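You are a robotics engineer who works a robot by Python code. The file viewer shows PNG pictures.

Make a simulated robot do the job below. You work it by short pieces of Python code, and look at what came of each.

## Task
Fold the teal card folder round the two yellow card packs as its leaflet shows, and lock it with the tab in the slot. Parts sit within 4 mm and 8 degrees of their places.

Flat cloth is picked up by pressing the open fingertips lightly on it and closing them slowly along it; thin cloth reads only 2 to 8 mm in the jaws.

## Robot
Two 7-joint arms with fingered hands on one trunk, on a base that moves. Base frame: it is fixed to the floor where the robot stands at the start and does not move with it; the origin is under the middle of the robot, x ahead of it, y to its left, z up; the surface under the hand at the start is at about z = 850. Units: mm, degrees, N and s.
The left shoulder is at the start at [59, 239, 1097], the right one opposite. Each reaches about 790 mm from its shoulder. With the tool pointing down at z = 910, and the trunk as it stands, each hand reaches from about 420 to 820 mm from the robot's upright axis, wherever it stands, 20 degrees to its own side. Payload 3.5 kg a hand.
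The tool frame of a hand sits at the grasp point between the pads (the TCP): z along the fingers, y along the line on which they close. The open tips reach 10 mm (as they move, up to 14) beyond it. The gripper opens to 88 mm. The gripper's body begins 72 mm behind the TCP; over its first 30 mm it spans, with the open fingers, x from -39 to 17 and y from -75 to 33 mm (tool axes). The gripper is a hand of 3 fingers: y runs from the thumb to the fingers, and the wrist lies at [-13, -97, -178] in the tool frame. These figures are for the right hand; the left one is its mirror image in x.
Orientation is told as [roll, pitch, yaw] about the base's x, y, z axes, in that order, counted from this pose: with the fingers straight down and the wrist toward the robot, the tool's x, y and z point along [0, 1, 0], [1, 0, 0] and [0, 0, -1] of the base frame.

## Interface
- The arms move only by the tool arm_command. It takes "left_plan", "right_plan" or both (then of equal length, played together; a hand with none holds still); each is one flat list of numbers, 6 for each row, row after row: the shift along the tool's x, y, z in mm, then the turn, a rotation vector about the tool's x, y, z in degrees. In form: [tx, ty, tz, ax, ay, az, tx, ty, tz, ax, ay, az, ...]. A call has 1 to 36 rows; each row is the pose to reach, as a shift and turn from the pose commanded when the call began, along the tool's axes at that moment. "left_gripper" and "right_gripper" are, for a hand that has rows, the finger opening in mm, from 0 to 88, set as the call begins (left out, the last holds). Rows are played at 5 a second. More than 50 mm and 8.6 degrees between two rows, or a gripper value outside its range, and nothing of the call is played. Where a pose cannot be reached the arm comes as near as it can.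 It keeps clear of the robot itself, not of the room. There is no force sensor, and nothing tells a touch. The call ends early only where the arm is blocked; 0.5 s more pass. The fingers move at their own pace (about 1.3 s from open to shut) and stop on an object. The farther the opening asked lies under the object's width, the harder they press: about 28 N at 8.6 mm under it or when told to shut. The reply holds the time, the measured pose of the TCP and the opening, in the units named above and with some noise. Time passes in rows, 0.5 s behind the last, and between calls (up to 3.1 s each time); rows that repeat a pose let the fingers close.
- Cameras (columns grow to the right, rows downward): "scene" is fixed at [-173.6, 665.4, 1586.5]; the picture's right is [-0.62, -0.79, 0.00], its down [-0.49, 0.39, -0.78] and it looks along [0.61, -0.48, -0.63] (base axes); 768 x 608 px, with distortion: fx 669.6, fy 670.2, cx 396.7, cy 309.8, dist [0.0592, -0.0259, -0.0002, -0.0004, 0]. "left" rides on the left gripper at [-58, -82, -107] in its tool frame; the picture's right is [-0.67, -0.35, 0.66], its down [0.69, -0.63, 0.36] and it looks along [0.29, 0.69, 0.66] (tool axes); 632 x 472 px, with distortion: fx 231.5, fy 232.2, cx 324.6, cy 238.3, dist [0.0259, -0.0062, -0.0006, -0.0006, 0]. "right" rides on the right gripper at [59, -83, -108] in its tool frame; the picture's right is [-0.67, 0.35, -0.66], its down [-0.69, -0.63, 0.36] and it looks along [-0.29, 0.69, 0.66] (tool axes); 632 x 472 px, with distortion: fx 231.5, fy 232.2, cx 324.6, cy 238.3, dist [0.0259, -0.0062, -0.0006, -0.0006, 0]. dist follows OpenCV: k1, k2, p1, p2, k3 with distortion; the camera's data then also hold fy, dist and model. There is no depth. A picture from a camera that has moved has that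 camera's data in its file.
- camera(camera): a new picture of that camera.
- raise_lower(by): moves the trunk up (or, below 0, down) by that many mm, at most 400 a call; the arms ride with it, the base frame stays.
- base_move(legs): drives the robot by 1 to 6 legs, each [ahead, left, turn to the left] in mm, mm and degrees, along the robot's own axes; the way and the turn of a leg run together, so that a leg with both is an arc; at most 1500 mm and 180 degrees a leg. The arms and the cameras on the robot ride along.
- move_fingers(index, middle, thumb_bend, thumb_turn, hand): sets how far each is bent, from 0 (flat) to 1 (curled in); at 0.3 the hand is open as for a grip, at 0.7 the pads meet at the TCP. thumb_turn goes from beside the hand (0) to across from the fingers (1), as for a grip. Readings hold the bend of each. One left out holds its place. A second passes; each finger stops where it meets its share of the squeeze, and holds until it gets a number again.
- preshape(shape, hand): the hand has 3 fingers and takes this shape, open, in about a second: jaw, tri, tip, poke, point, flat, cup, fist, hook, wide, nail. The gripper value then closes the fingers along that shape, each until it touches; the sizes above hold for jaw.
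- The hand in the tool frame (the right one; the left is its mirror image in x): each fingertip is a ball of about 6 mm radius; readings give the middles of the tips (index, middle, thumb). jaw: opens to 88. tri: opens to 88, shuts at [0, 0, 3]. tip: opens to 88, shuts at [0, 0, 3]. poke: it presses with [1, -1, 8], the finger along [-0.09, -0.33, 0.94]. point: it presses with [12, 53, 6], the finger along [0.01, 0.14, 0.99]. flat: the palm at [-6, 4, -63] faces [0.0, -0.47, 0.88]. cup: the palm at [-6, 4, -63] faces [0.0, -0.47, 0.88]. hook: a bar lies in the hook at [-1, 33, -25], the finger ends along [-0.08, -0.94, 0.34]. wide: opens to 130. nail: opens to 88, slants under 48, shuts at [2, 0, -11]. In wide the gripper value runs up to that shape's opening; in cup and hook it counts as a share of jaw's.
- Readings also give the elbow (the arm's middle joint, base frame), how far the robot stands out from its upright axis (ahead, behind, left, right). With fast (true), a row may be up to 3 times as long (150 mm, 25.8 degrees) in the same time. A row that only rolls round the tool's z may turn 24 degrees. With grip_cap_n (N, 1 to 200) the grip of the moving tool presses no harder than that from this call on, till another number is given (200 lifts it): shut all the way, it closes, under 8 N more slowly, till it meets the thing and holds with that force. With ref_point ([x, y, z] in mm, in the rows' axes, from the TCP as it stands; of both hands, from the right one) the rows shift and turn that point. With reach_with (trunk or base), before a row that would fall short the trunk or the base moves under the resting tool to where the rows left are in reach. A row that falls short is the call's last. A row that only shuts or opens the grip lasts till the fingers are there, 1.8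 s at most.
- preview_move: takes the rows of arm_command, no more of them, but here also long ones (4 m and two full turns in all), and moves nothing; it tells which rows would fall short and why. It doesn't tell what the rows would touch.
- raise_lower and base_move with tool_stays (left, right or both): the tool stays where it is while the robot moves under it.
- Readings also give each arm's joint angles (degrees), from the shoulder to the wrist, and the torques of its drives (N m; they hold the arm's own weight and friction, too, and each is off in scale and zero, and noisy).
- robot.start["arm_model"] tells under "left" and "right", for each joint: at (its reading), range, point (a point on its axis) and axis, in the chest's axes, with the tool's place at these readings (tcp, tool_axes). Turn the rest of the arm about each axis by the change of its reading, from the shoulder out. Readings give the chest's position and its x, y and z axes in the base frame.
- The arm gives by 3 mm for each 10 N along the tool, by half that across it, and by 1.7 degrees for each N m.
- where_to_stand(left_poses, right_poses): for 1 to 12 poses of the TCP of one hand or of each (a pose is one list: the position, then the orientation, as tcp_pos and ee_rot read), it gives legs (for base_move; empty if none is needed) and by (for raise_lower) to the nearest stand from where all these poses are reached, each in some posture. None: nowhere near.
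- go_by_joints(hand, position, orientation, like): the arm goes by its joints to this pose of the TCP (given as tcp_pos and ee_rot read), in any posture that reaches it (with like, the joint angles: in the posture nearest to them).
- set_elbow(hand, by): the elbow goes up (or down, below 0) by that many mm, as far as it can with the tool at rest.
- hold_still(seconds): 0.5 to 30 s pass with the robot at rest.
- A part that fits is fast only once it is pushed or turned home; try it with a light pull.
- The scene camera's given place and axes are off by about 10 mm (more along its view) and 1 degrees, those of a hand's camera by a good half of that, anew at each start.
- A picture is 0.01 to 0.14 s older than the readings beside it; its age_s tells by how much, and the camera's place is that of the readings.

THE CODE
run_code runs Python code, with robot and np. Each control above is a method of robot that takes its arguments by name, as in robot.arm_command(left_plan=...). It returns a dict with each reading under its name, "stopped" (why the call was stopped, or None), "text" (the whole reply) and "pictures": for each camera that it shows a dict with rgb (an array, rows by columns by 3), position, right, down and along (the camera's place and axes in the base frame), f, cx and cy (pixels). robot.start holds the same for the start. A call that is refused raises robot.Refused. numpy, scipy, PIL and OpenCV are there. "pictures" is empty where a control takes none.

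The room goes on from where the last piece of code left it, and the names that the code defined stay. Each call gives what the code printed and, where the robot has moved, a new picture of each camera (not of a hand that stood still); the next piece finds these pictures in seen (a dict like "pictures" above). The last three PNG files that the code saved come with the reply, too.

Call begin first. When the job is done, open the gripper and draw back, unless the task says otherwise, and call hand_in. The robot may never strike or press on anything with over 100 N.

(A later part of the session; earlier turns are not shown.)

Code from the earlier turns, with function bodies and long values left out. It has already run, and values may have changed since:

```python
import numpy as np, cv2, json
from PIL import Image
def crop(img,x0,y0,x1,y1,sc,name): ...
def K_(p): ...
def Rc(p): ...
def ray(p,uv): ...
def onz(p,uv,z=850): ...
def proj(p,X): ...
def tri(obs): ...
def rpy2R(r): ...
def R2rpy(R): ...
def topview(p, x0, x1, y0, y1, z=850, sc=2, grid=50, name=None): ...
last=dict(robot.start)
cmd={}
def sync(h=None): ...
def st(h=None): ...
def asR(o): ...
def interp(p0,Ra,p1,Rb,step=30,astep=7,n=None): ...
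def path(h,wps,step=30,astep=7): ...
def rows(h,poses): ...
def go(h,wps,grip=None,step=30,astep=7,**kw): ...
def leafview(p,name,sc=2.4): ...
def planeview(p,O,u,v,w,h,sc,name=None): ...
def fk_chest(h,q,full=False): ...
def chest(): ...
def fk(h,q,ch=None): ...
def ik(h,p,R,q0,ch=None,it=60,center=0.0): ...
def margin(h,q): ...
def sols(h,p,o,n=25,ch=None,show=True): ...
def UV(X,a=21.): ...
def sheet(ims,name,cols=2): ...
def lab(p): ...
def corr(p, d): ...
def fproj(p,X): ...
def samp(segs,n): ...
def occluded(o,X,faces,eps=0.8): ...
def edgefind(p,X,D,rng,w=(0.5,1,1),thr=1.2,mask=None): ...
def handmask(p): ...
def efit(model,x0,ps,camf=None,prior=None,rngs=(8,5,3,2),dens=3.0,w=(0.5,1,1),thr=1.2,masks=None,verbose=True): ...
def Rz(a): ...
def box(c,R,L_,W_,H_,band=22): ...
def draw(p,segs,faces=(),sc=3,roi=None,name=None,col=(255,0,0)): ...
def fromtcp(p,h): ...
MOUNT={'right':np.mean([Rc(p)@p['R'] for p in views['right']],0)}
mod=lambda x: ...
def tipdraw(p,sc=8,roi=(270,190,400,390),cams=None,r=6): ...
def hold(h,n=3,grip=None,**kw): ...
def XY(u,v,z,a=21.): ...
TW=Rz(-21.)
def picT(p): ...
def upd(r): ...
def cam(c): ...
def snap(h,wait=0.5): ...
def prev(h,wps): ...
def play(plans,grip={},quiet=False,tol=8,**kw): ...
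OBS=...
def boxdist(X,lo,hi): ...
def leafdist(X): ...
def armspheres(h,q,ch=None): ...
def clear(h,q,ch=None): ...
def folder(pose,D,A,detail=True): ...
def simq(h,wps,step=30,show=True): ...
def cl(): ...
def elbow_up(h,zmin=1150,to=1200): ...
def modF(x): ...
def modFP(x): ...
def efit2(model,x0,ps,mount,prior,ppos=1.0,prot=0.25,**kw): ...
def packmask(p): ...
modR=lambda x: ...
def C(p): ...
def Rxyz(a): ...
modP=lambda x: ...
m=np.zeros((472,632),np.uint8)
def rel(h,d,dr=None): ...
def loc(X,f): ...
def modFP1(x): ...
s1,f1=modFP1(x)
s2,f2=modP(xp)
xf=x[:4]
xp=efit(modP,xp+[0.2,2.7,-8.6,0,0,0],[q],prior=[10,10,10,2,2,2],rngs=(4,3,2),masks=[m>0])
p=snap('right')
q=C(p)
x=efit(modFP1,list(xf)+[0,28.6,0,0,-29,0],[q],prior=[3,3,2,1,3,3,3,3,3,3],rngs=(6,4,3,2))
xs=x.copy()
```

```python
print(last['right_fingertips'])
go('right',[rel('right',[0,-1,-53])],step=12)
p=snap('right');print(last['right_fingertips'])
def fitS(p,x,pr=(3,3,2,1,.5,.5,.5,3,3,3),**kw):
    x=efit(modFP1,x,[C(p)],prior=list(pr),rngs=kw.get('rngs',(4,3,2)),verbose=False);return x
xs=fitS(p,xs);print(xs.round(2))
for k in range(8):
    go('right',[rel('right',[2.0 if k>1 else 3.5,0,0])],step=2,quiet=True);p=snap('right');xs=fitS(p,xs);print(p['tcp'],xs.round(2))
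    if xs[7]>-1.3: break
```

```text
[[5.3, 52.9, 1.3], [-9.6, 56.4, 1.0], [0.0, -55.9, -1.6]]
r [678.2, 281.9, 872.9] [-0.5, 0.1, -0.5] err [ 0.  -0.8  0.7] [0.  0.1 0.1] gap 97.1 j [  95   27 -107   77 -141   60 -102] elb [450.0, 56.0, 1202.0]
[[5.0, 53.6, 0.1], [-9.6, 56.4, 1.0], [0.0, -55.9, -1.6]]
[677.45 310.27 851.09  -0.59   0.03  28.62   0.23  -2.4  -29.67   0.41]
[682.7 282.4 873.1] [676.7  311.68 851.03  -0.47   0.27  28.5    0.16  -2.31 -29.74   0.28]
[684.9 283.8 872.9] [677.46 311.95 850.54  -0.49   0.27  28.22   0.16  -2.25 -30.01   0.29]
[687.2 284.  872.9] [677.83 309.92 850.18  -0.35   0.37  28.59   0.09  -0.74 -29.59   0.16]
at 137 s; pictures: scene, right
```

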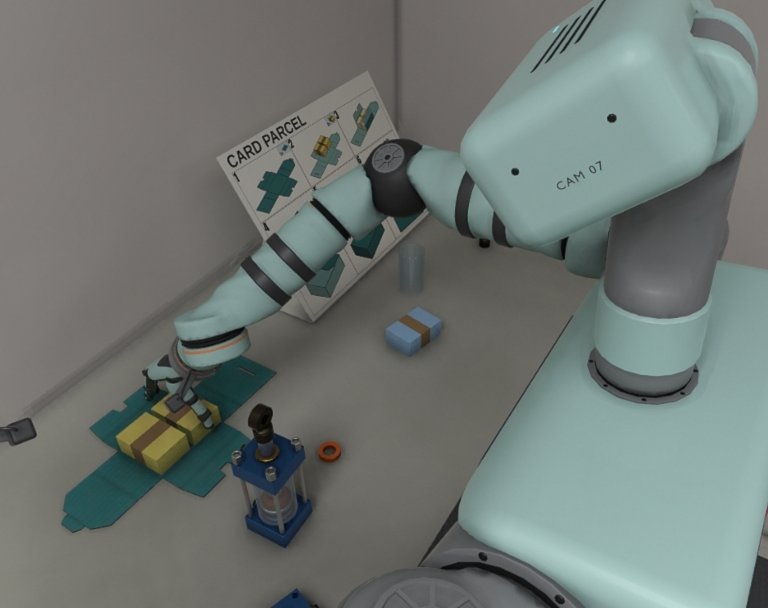

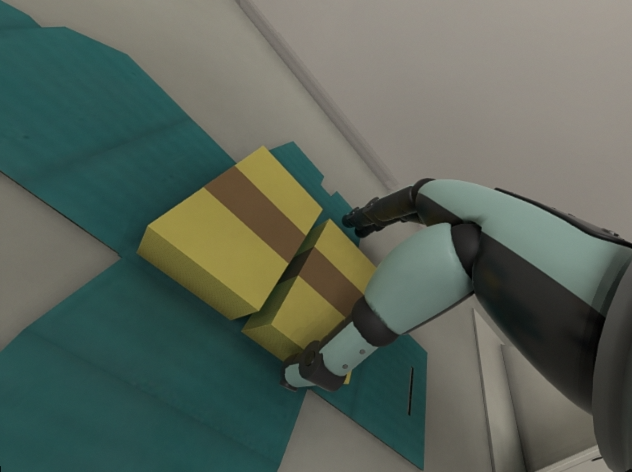

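```python
go('right',[rel('right',[0.8,0,0])],step=2,quiet=True);p=snap('right');xs=fitS(p,xs);print(xs.round(2))
go('right',[rel('right',[-8,0,0]),rel('right',[-8,0,60])],step=12)
sync()
go('right',[([660,300,1000],[0,0,0])])
upd(robot.preshape(shape='nail',hand='right'))
hold('right',8,grip=44);print(last['right_fingertips'],last['right_bend'])
W=[([720,460,960],[0,0,-30]),([740,400,920],[0,-25,-25])]
for w in W:
    p_,R_=np.array(w[0],float),asR(w[1]);print((p_+R_@np.array([-58,-82,-107])).round(),R_@MOUNT['left'].T)
simq('left',W);prev('left',W)
```

```text
[677.42 311.03 851.9   -0.43   0.27  28.57   0.11  -0.37 -29.66   0.22]
r [682.0, 282.7, 932.3] [-0.5, 0.2, -0.5] err [2.  0.  0.1] [0.  0.2 0.1] gap 97.1 j [ 102   30 -105   81 -135   63 -107] elb [450.0, 48.0, 1241.0]
r [657.3, 300.3, 998.3] [0.0, 0.2, 0.1] err [-2.7  0.3 -1.7] [-0.   0.2  0.1] gap 97.1 j [ 110   33 -103   88 -130   69 -109] elb [441.0, 48.0, 1291.0]
r [657.1, 300.2, 998.1] [0.0, 0.2, 0.1] err [-2.9  0.2 -1.9] [-0.   0.2  0.1] gap 42.7 j [ 110   33 -103   88 -130   69 -109] elb [441.0, 48.0, 1291.0]
[[-0.5, 28.1, -11.2], [-8.3, -2.6, -39.1], [0.6, -29.0, -11.0]] [0.57, 0.93, 0.38, 1.0]
[ 620.  451. 1067.] [[-0.63598145 -0.20194924  0.74482758]
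 [-0.40526978  0.90870726 -0.0995911 ]
 [-0.65672604 -0.36523902 -0.65979281]]
[607. 398. 982.] [[-0.31713704 -0.08705331  0.94438731]
 [-0.59023739  0.79749868 -0.12462649]
 [-0.74232676 -0.59695016 -0.30432533]]
 sim left [ 68.  45. -73.  83.  29. -34.  74.] clear ('rods', 44) margin 52 err 0.2
['every row is in reach']
at 144 s; pictures: scene, right
```

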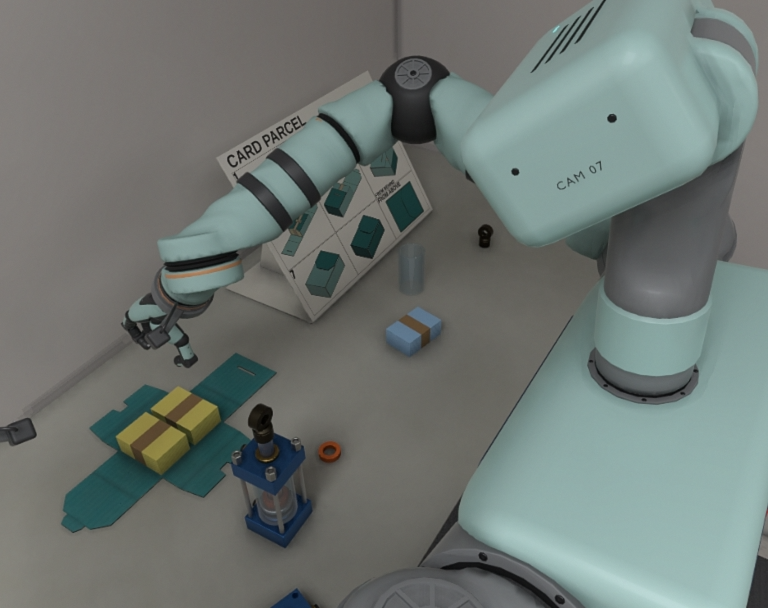

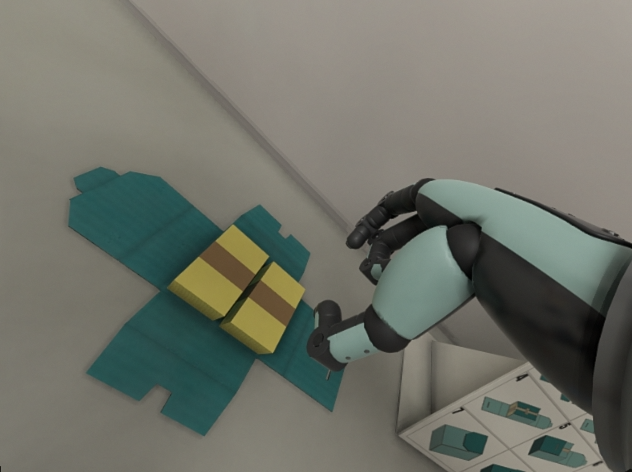

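```python
sync()
play({'left':path('left',[([720,440,975],[0,-10,-50])]),'right':path('right',[([660,300,965],[0,0,0])])})
def side(name=None,sc=5,w=170,h=150,p=None,x=0):
    p=p or snap('left');q=C(p);t=np.array(last['right_tcp_pos']);R=rpy2R(last['right_ee_rot'])
    im=planeview(q,t+R@[x,w/2,-h+25],-R[:,1],R[:,2],w,h,sc)
    im=np.clip(255*(im/255.)**0.6,0,255).astype(np.uint8)
    for tp in last['right_fingertips']: cv2.circle(im,(int((w/2-tp[1])*sc),int((tp[2]+h-25)*sc)),6*sc,(255,0,0),1)
    for k in range(-80,81,20): cv2.putText(im,str(k),(int((w/2-k)*sc)-8,im.shape[0]-4),0,0.4,(255,255,0),1)
    for k in range(-120,21,20): cv2.putText(im,str(k),(2,int((k+h-25)*sc)+4),0,0.4,(255,255,0),1)
    if name: Image.fromarray(im).save(name)
    return im
_=side('a.png',sc=6);cl()
```

```text
l [719.2, 438.1, 975.6] [-0.3, -9.4, -50.2] err [-0.8 -1.9  0.6] [ 0.3  0.6 -0.3] gap 87.6 j [ 79  52 -74  75 114 -43  -8] elb [405.0, 694.0, 1179.0]
r [663.9, 298.7, 966.2] [0.3, -0.2, 0.1] err [ 3.9 -1.3  1.2] [ 0.3 -0.2  0.1] gap 42.7 j [ 106   32 -104   87 -133   66 -106] elb [445.0, 53.0, 1270.0]
clear {'left': ('rods', 123), 'right': ('cyltop', 64)}
at 146 s; pictures: scene, right, left, a.png
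```

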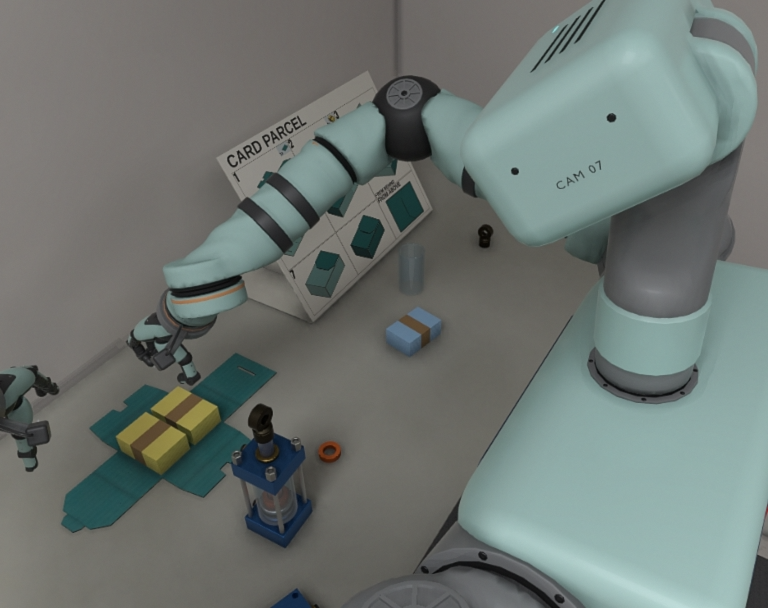

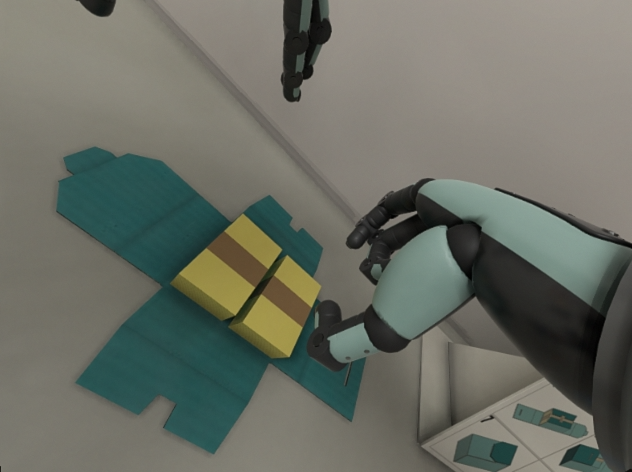

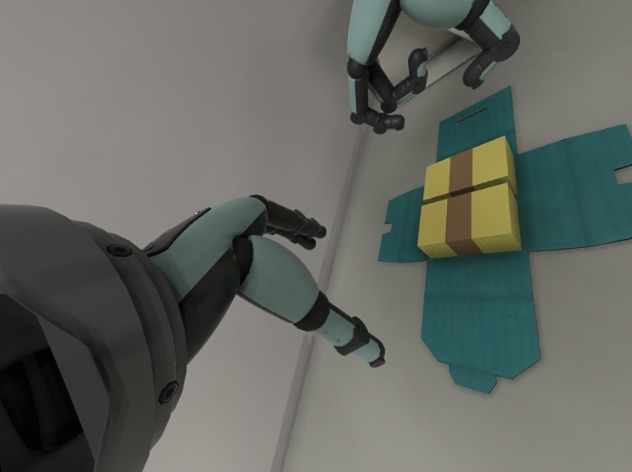

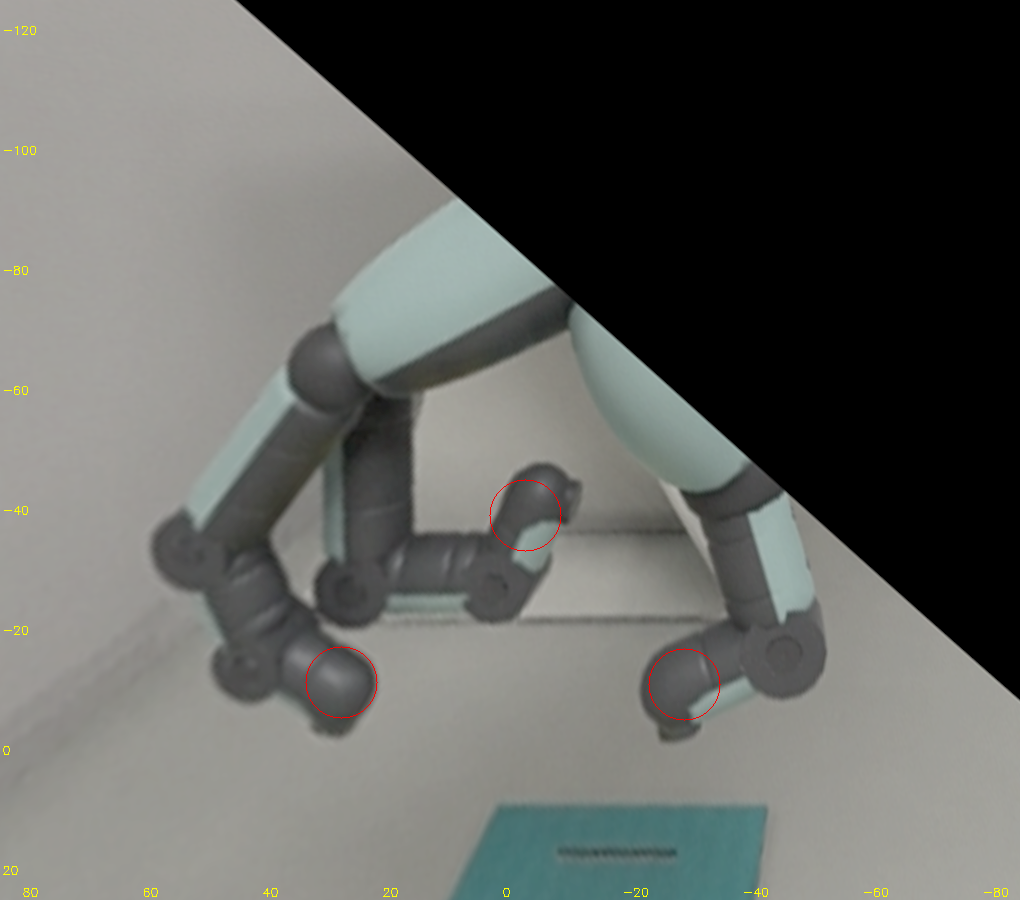

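```python
print(last['chest position'],last['robot x, y, heading'])
print('right yaw 90');_=sols('right',[680,283,885],[0,0,90],n=40)
print('right yaw 90 slot end');_=sols('right',[680,165,852],[0,0,90],n=40)
print('left yaw -90 near');_=sols('left',[578,341,852],[0,0,-90],n=40)
print('left yaw 0 far');_=sols('left',[761,341,852],[0,0,0],n=40)
go('right',[([672,345,975],[0,0,0])])
p=snap('left')
_=side('a.png',sc=12,w=110,h=65,p=p)
p=snap('right');im=p['rgb'][200:380,290:420];im=np.clip(255*(im/255.)**0.55,0,255).astype(np.uint8);crop(im,0,0,130,180,6,'b.png')
```

```text
[92.39438822448042, 306.54971378982566, 1189.0] [-28.4, 319.6, 21.2]
right yaw 90
[ 84.  24. -87.  41. -66.  66.  89.] m 39.0 elb [ 449.   57. 1144.]
[ 67.  11. -25.  40.  97. -94. -40.] m 34.0 elb [ 425.   83. 1069.]
[  66.   -1.   10.   40.   70. -108.  -42.] m 22.0 elb [ 412.  126. 1055.]
[ 100.   16. -139.   41. -147.  -60.  -80.] m 8.0 elb [ 453.  103. 1198.]
[  80.  -16.   75.   41.   13. -111.  -61.] m 7.0 elb [ 407.  193. 1095.]
[ 87. -16.  96.  41. 107. 106.  43.] m 7.0 elb [ 411.  202. 1119.]
right yaw 90 slot end
[ 77.  35. -84.  43. -67.  71.  76.] m 41.0 elb [ 434.  -12. 1127.]
[  59.   20.  -15.   43.   99. -102.  -48.] m 41.0 elb [ 409.   26. 1045.]
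[ 81.  -7.  97.  43. 102. 114.  27.] m 16.0 elb [ 426.  149. 1099.]
[  77.   -7.   84.   43.   11. -118.  -72.] m 16.0 elb [ 421.  144. 1083.]
[  93.   28. -138.   43. -148.  -64.  -89.] m 9.0 elb [ 452.   34. 1183.]
[ 95.   2. 147.  43.  69.  92.  29.] m 0.0 elb [ 445.  133. 1161.]
left yaw -90 near
[ 49.  25. -38.  80.  99. -88. -23.] m 48.0 elb [ 369.  619. 1004.]
[  89.   39. -106.   81.  -52.   34.  108.] m 41.0 elb [ 440.  625. 1188.]
[  40.   -0.   -4.   80.   82. -121.  -22.] m 23.0 elb [326. 516. 951.]
[ 108.   25. -141.   80. -138.  -31. -110.] m 6.0 elb [ 449.  540. 1258.]
[ 43. -21.  23.  80. 140. 137.  45.] m 2.0 elb [310. 424. 968.]
left yaw 0 far
[  90.   13. -109.   39. -114.   45. -128.] m 36.0 elb [ 445.  496. 1150.]
[ 76.  12. -67.  39.  59. -61.  69.] m 35.0 elb [ 433.  511. 1097.]
[ 66.   3. -28.  38.  30. -69.  56.] m 26.0 elb [ 411.  487. 1056.]
[ 64.  -5.  -2.  38.  10. -69.  45.] m 18.0 elb [ 397.  460. 1045.]
[  64.   -5.   -3.   38.  152.   69. -172.] m 0.0 elb [ 398.  460. 1046.]
r [673.6, 345.7, 975.7] [0.2, -0.1, 0.1] err [1.6 0.7 0.7] [ 0.2 -0.1  0.1] gap 42.7 j [ 108   23 -103   76 -129   68 -110] elb [448.0, 96.0, 1266.0]
at 148 s; pictures: scene, right, a.png, b.png
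```

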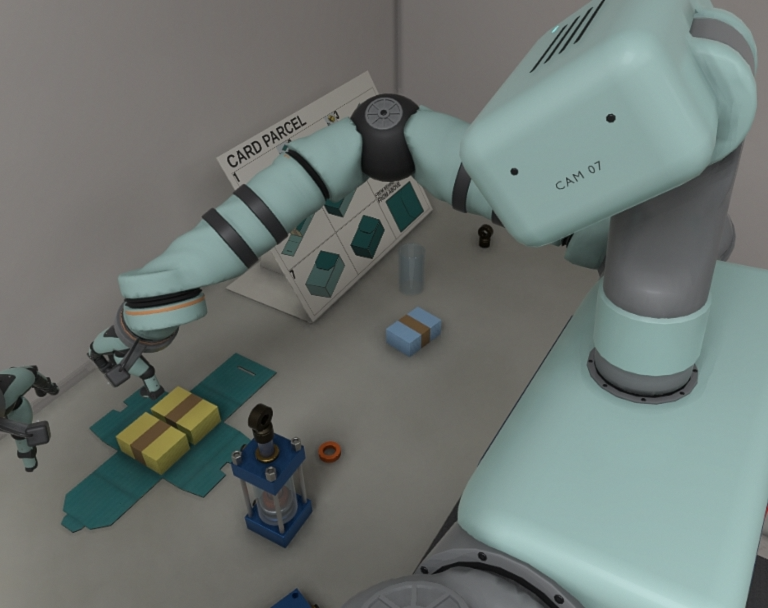

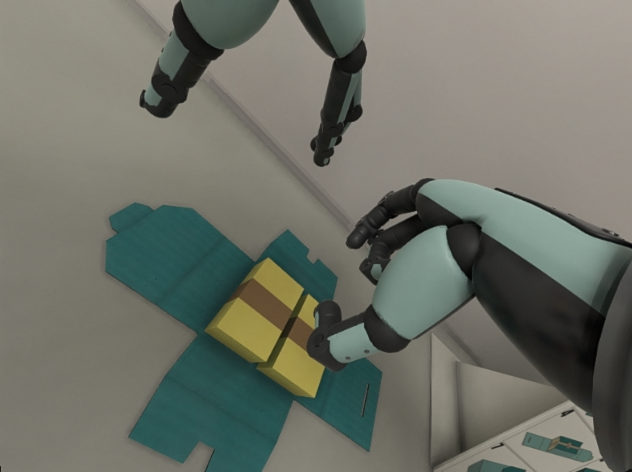

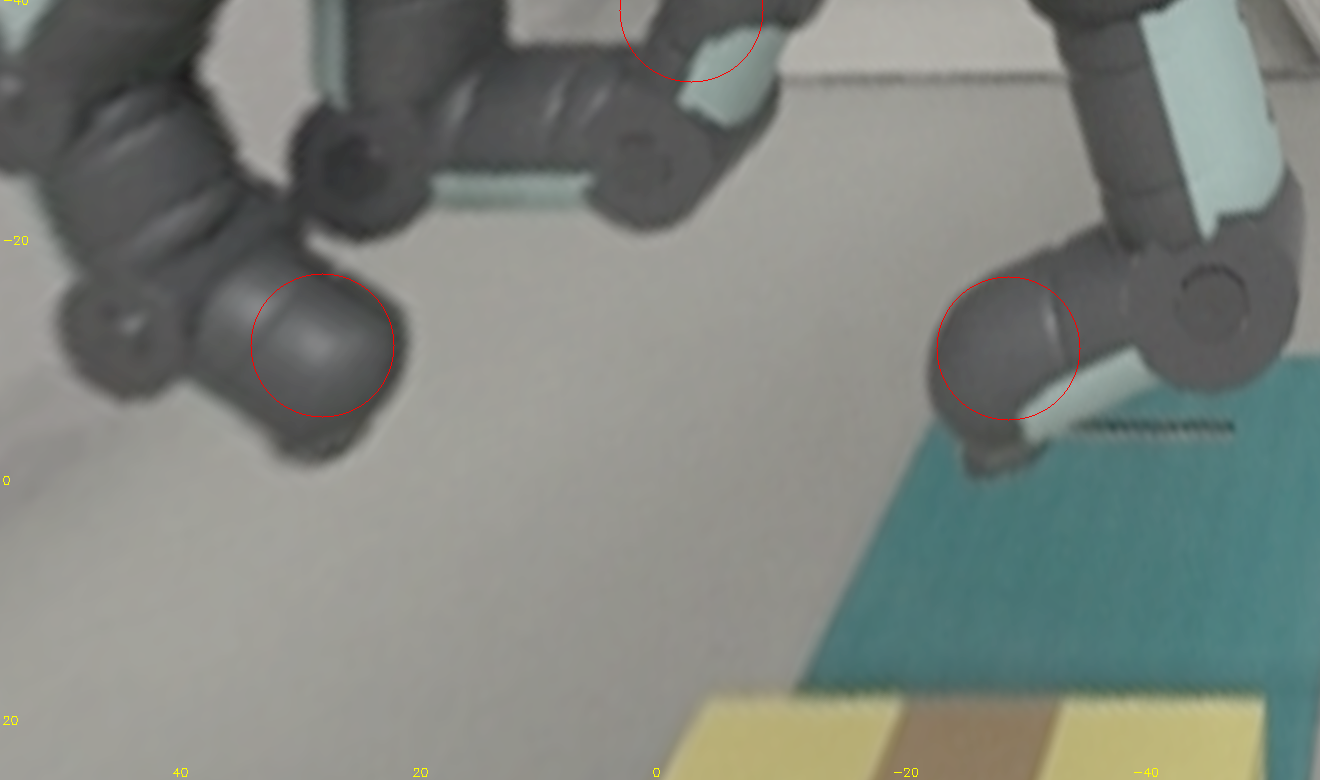

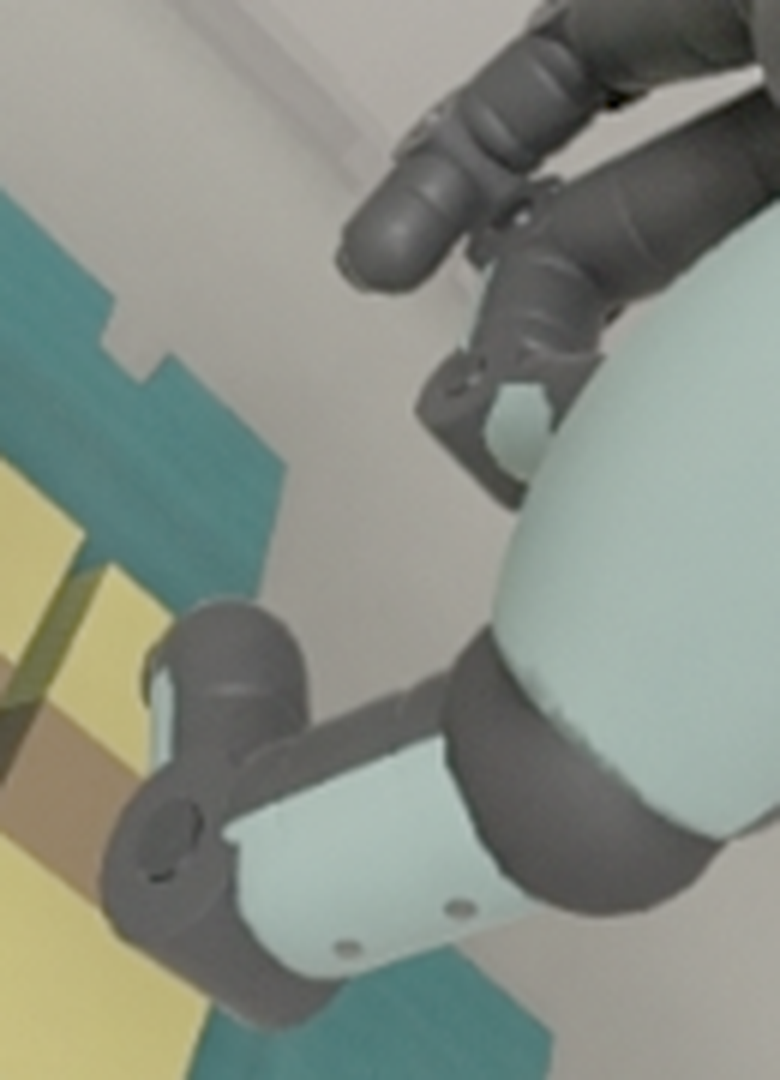

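```python
sync()
play({'left':path('left',[([680,520,1040],[0,0,-50])]),'right':path('right',[([640,200,1080],[0,0,0]),([540,60,1150],[0,0,0])])})
ss=sols('right',[540,60,1150],[0,0,40],n=40)
```

```text
l [678.2, 518.2, 1039.4] [0.1, -0.2, -50.1] err [-1.8 -1.8 -0.6] [-0.1 -0.2 -0.1] gap 87.6 j [ 86  66 -75  83 124 -59  -3] elb [375.0, 744.0, 1231.0]
r [534.2, 60.0, 1152.5] [0.1, 0.0, -0.3] err [-5.8  0.   2.5] [ 0.1 -0.  -0.3] gap 42.7 j [ 129   91 -105  128 -118   77 -136] elb [254.0, -176.0, 1351.0]
[ 65.  84. -32. 116. 123. -86.  36.] m 28.0 elb [ 284. -203. 1229.]
[-37. 130.  54. 109. 138. -53.  10.] m 17.0 elb [ 232. -165. 1352.]
[137. -12. 122. 117.  58. 121.  28.] m 11.0 elb [ 356.  250. 1342.]
[ 137.  -12.  121.  117.  -38. -122.  -68.] m 11.0 elb [ 357.  250. 1342.]
[-14. 143.  21. 110. -39.  39. 147.] m 4.0 elb [ 219. -116. 1411.]
[ 88.  93. -62. 117. -94.  71. 169.] m 3.0 elb [ 262. -201. 1284.]
at 152 s; pictures: scene, right, left
```

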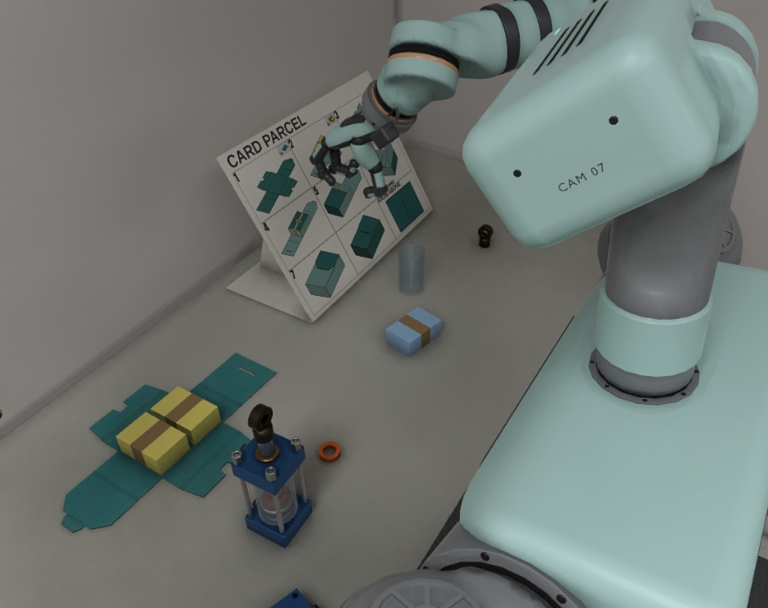

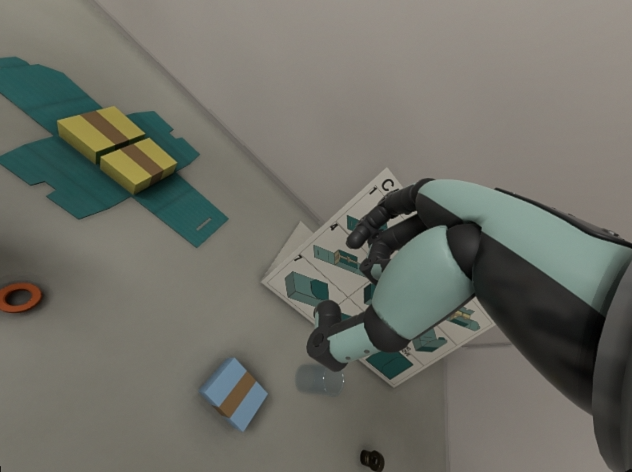

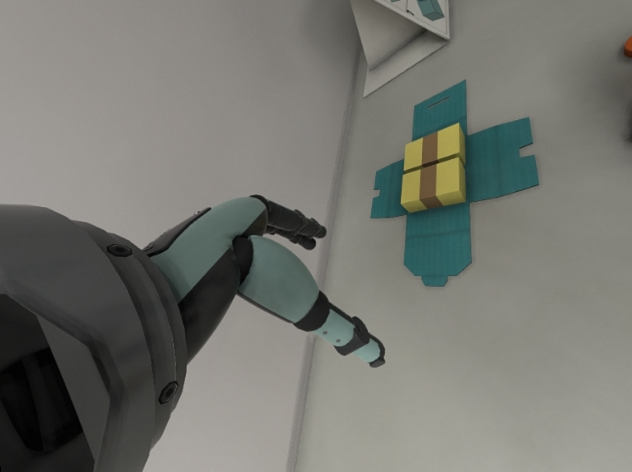

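```python
q0=np.array(last['right_joint angles']);tp=np.array([500,40,1200.]);q1,e,a=ik('right',tp,asR([0,0,30]),[75,90,-45,116,120,-80,40]);print(q1.round(),e)
for t in np.linspace(0,1,11):
    q=q0+(q1-q0)*t;p_,R_,pts,_=fk('right',q);print(p_.round(),clear('right',q),(leafdist(p_[None])).round())
```

```text
[ 80.  98. -42. 122. 130. -84.  45.] 0.10643723953703399
[ 533.   56. 1154.] ('cyltop', 272) [268.]
[ 508.  135. 1170.] ('cyltop', 295) [317.]
[ 494.  195. 1225.] ('cyltop', 296) [378.]
[ 503.  219. 1300.] ('cyltop', 307) [417.]
[ 534.  203. 1366.] ('table', 325) [419.]
[ 576.  158. 1399.] ('wall', 319) [394.]
[ 613.  104. 1389.] ('table', 322) [348.]
[ 627.   59. 1344.] ('table', 320) [297.]
[ 611.   34. 1284.] ('table', 319) [267.]
[ 566.   31. 1231.] ('table', 317) [277.]
[ 500.   40. 1200.] ('table', 316) [318.]
at 152 s; pictures: none, as the robot has not moved
```

```python
def gbj(h,p,o,like):
    o=list(o);o[2]+=21
    r=upd(robot.go_by_joints(hand=h,position=(TW.T@np.array(p,float)).tolist(),orientation=[float(x) for x in o],like=[float(x) for x in like]));print(r['stopped']);sync(h);st(h)
gbj('right',tp,[0,0,30],q1)
```

```text
None
right [500.0, 38.9, 1200.3] [0.3, 0.1, 29.9] gap 42.7 j [78.5, 99.4, -41.2, 121.8, 130.9, -83.9, 44.0] elb [224.0, -208.0, 1288.0]
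at 156 s; pictures: scene, right
```

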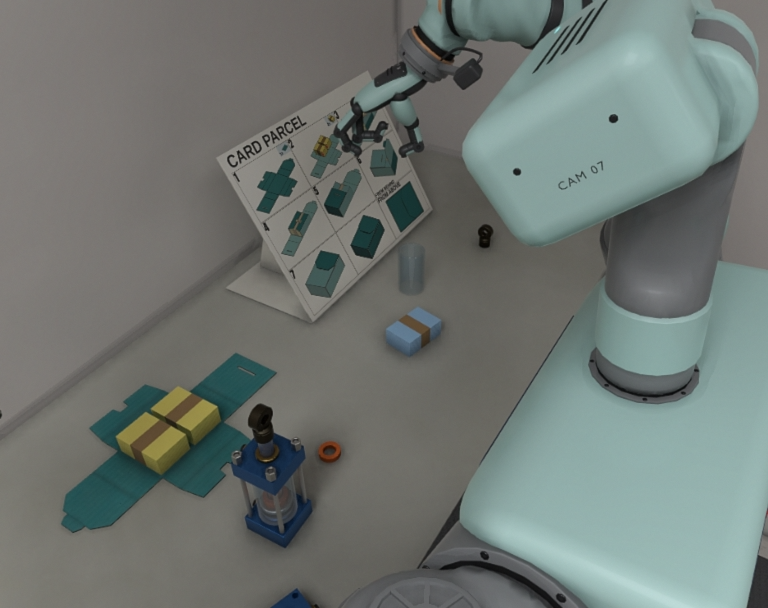

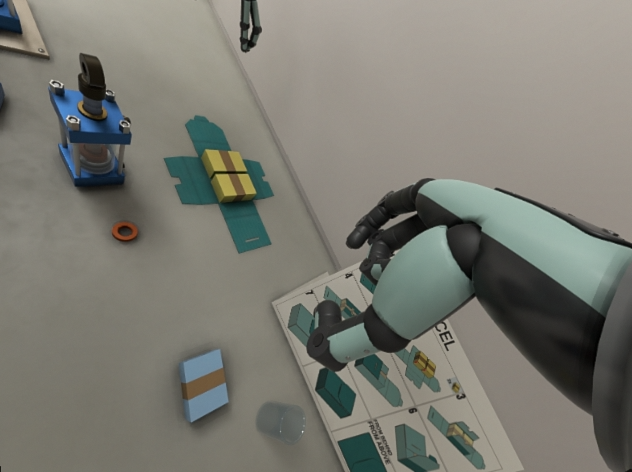

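```python
pv0=snap('right')
W=[([480,80,1150],[0,0,100])]
simq('right',W);prev('right',W)
go('right',W);pv1=snap('right')
crop(pv1['rgb'],0,0,632,472,2,'a.png')
```

```text
sim right [  71.   81.  -40.  108.  163. -102.  -18.] clear ('leaf', 310) margin 1 err 0.0
['every row is in reach']
r [480.2, 80.0, 1150.5] [0.0, 0.0, 100.1] err [0.2 0.  0.5] [0.  0.  0.1] gap 42.7 j [  70   81  -38  109  163 -103  -17] elb [300.0, -189.0, 1232.0]
at 160 s; pictures: scene, right, a.png
```

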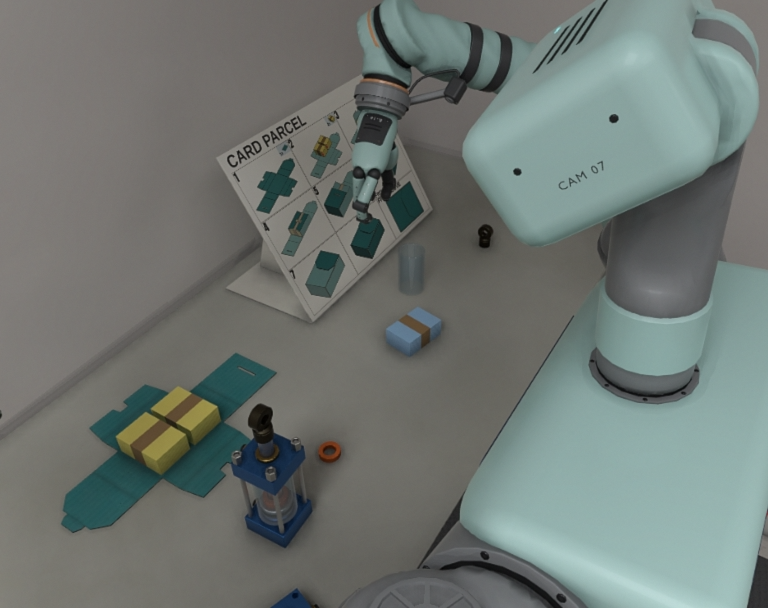

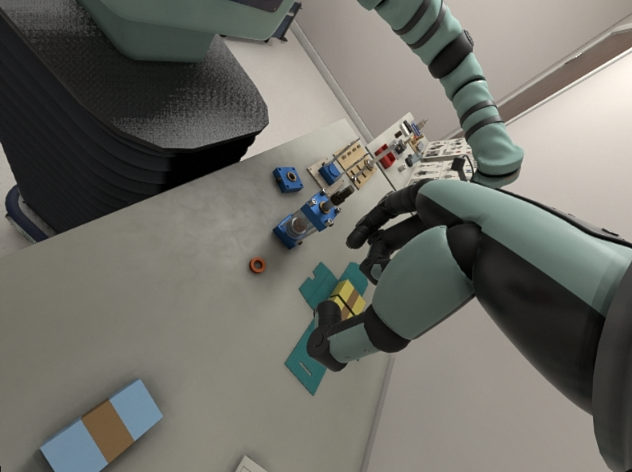

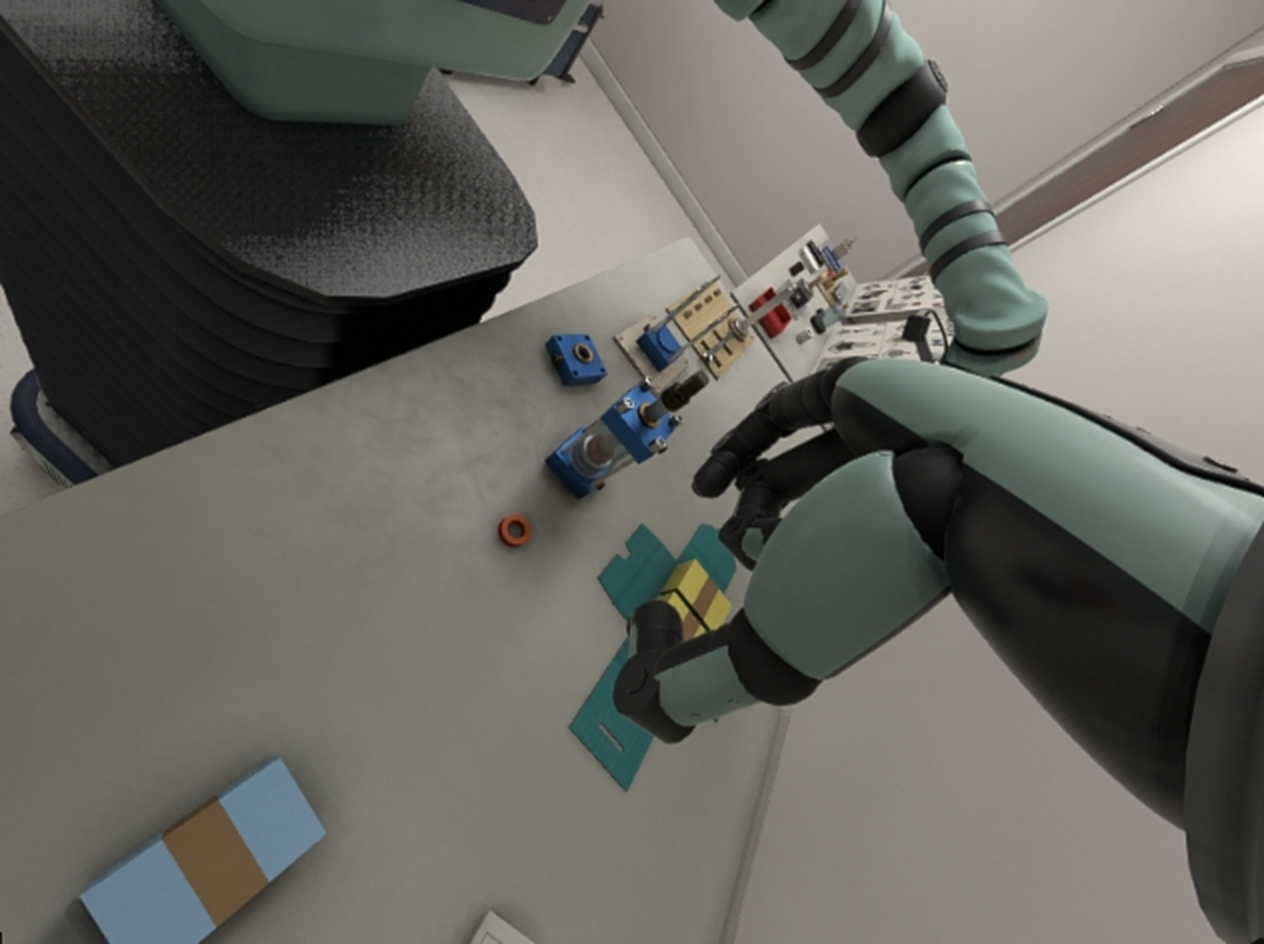

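```python
q=C(pv1)
print('edge',onz(q,[(0,258),(165,193),(240,161),(340,120)],849).round())
for z in(800,850,900,950): print(z,onz(q,[(115,132),(165,148),(195,148),(265,130),(268,112)],z).round()[:,:2].tolist())
print(TW@np.array([-28.4,319.6,0]))
print('cyl top',tri([(C(pv0),(90,56)),(q,(352,187))]),'nut',tri([(C(pv0),(124,122)),(q,(331,223))]))
print('cyl base',onz(C(pv0),[(75,185),(124,184),(57,150)],849).round(),'ring',onz(C(pv0),[(125,230)],853).round(),'blue',onz(C(pv0),[(180,358),(221,349),(229,404),(190,422)],879).round(),'leaflet',onz(C(pv0),[(272,303),(327,273)],852).round())
```

```text
edge [[288.   2. 849.]
 [286. 185. 849.]
 [279. 362. 849.]
 [268. 919. 849.]]
800 [[139.0, 216.0], [186.0, 272.0], [201.0, 328.0], [203.0, 562.0], [152.0, 628.0]]
850 [[172.0, 191.0], [214.0, 240.0], [227.0, 290.0], [229.0, 499.0], [184.0, 557.0]]
900 [[205.0, 165.0], [242.0, 208.0], [253.0, 252.0], [255.0, 435.0], [215.0, 486.0]]
950 [[238.0, 140.0], [270.0, 177.0], [280.0, 214.0], [281.0, 371.0], [247.0, 415.0]]
[ 88.02071256 308.54995408   0.        ]
cyl top (array([ 464.4576513 ,  334.50709615, 1053.59056514]), [array([-0.2,  0.1]), array([0.1, 0. ])]) nut (array([495.21985973, 326.10969432, 976.50247594]), [array([ 1.4, -0.4]), array([-0.8, -0.4])])
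cyl base [[440. 308. 849.]
 [497. 308. 849.]
 [435. 368. 849.]] ring [[475. 225. 853.]] blue [[478.  10. 879.]
 [531.  -9. 879.]
 [514. -86. 879.]
 [464. -72. 879.]] leaflet [[661.  16. 852.]
 [848.  18. 852.]]
at 160 s; pictures: none, as the robot has not moved
```

```python
OBS['cyl']=([433,303,850],[502,372,982]);OBS['cyltop']=([446,316,850],[484,352,1056]);OBS['blue']=([462,-88,850],[533,12,882]);OBS['glass']=([535,-175,850],[600,-110,950])
OBS['table']=([287,-650,800],[890,930,849])
upd(robot.preshape(shape='poke',hand='right'));upd(robot.preshape(shape='nail',hand='left'));sync()
WR=[([560,150,1080],[0,-10,80]),([683,267,930],[0,-20,80])]
WL=[([620,420,980],[0,0,-90]),([574,340,900],[0,0,-90])]
simq('right',WR+[([683,267,885],None)]);simq('left',WL+[([574,340,846],None)]);prev('right',WR+[([683,267,885],None)]);prev('left',WL+[([574,340,846],None)])
print(last['right_fingertips'])
```

```text
sim right [ 60.  26. -42.  53. 123. -67. -51.] clear ('leaf', 69) margin 7 err 0.0
 sim left [ 70.  39. -77.  82. 116. -53. -33.] clear ('cyl', 29) margin 27 err 0.0
['every row is in reach']
['every row is in reach']
[[1.6, -0.8, 2.3], [-7.9, -2.7, -40.2], [5.3, -3.0, -33.7]]
at 162 s; pictures: scene, right
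```

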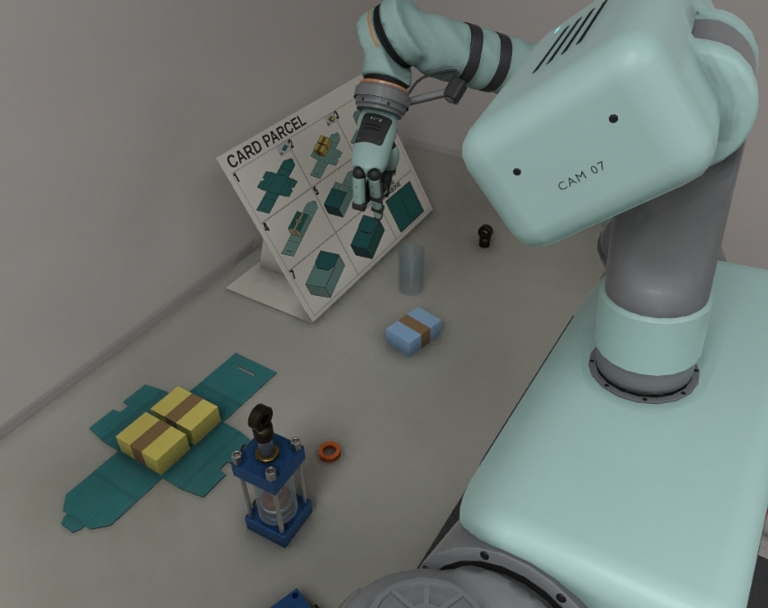

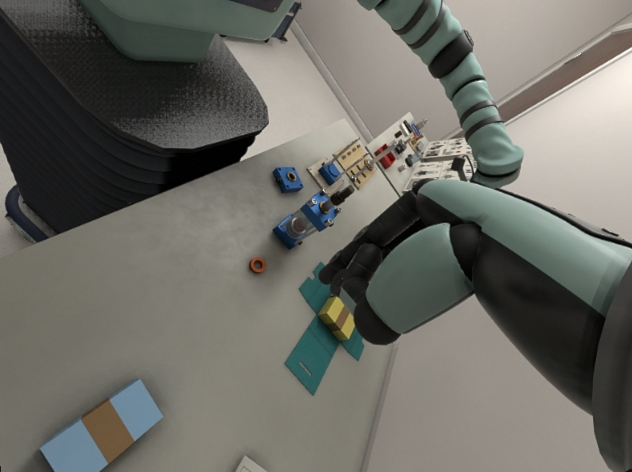

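```python
go('right',WR);elbow_up('right',1120,1160);cl()
go('left',WL[:1],grip=46);elbow_up('left',1150,1190);cl()
go('left',WL[1:]);cl()
pl=snap('left');pr_=snap('right');print(last['left_fingertips'],last['left_finger_gap'])
```

```text
r [683.8, 267.7, 927.7] [0.2, -19.6, 80.1] err [ 0.8  0.7 -2.3] [-0.4  0.3  0.2] gap 0.0 j [ 62  30 -42  61 123 -69 -43] elb [408.0, -11.0, 1068.0]
 elbow -> [430.0, -30.0, 1151.0] None
clear {'left': ('rods', 179), 'right': ('leaf', 86)}
l [621.2, 420.1, 980.3] [0.3, 0.2, -90.1] err [1.2 0.1 0.3] [ 0.2 -0.3 -0.1] gap 46.9 j [ 80  52 -70  82 136 -72 -34] elb [406.0, 699.0, 1180.0]
clear {'left': ('rods', 133), 'right': ('leaf', 86)}
l [574.6, 338.6, 900.9] [0.2, 0.2, -90.1] err [ 0.6 -1.4  0.9] [ 0.2 -0.2 -0.1] gap 46.9 j [ 76  43 -77  88 119 -56 -26] elb [418.0, 662.0, 1142.0]
clear {'left': ('cyl', 33), 'right': ('leaf', 85)}
[[-0.6, 28.8, -9.8], [8.3, -2.4, -38.6], [-1.2, -30.2, -11.3]] 46.9
at 171 s; pictures: scene, right, left
```

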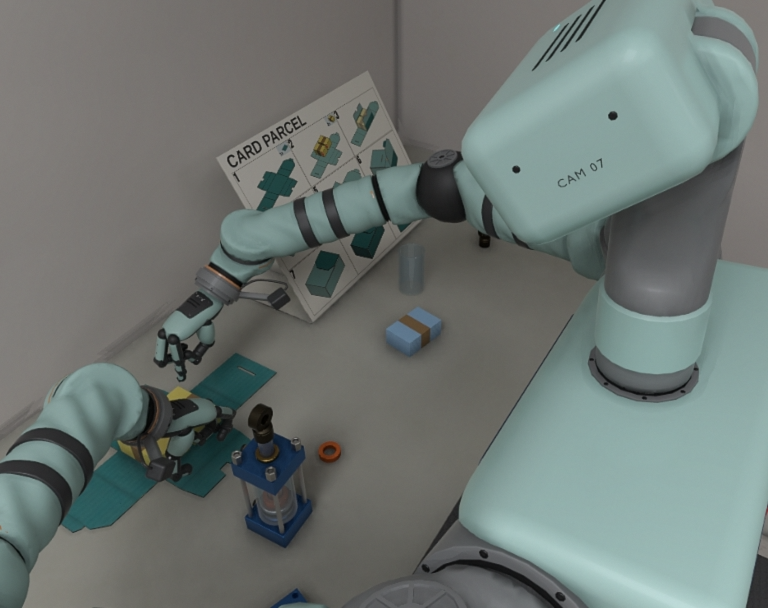

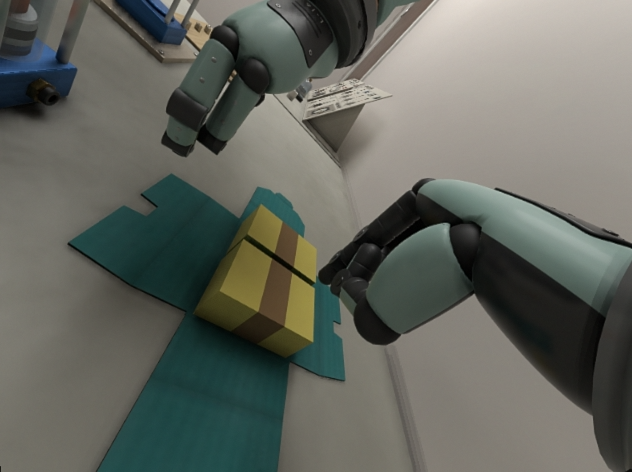

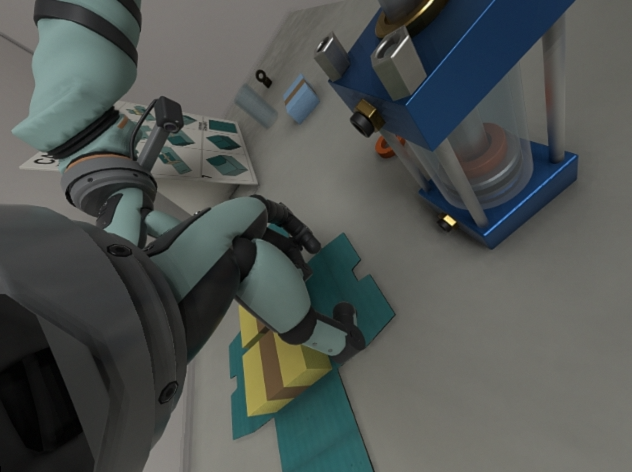

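```python
def tq(h): return np.array(last[h+'_joint torques'])
def Jv(h):
    p,R,pts,axs=fk(h,last[h+'_joint angles']);return np.cross(axs,p-pts)/1000.
def force(h,t0):
    J=Jv(h);w=np.array([1,1,1.5,1.5,5,5,5.])
    return np.linalg.lstsq(J*w[:,None],-(tq(h)-t0)*w,rcond=None)[0]
def tipw(h,i): return np.array(last[h+'_tcp_pos'])+rpy2R(last[h+'_ee_rot'])@np.array(last[h+'_fingertips'][i])
sync('right')
go('right',[([683,267,900],[0,-20,80]),([683,267,895],None,5)],step=12)
t0=tq('right')
for k in range(8):
    go('right',[rel('right',[0,0,-1.5])],quiet=True);hold('right',1,quiet=True)
    F=force('right',t0);print(cmd['right'][0][2].round(1),last['right_tcp_pos'],tipw('right',0).round(1),last['right_fingertips'][0],F.round(1),(tq('right')-t0).round(2))
    if F[2]>7: break
```

```text
r [681.2, 267.1, 896.4] [0.1, -20.4, 80.0] err [-1.8  0.1  1.4] [0.4 0.  0. ] gap 0.0 j [ 74  36 -78  57 158 -50 -67] elb [428.0, -23.0, 1118.0]
893.5 [682.4, 267.8, 893.1] [680.8 268.1 890.7] [1.6, -0.8, 2.3] [ 0.3 -0.  -0.4] [ 0.11 -0.17  0.08 -0.02  0.08 -0.04  0.01]
892.0 [682.6, 266.9, 893.0] [681.  267.2 890.6] [1.6, -0.8, 2.3] [ 0.3 -0.2 -0.2] [ 0.05 -0.1  -0.03  0.14  0.06 -0.02 -0.01]
890.5 [682.8, 267.6, 890.0] [681.2 267.9 887.6] [1.6, -0.8, 2.3] [ 0.4 -0.  -0.3] [ 0.14 -0.01 -0.06  0.18  0.06 -0.03  0.02]
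889.0 [681.9, 267.3, 890.3] [680.3 267.6 887.9] [1.6, -0.8, 2.3] [ 0.5 -0.4 -0.1] [ 0.   -0.3  -0.05  0.29  0.06 -0.05  0.03]
887.5 [682.6, 267.3, 889.3] [681.1 268.5 885.9] [1.7, -0.3, 3.5] [ 1.3 -0.6  2.5] [-1.24 -0.68 -1.24  0.52 -0.22 -0.31  0.04]
886.0 [682.4, 267.5, 889.4] [681.  269.2 886.5] [1.7, 0.3, 3.2] [ 0.7 -1.7  5.9] [-2.57 -1.22 -2.51  0.32 -0.53 -0.38 -0.01]
884.5 [682.1, 267.0, 889.2] [680.2 269.5 887. ] [2.3, 1.2, 2.8] [ 1.5 -2.5  8. ] [-4.24 -2.22 -3.06  0.13 -0.58 -0.63 -0.08]
at 179 s; pictures: scene, right
```

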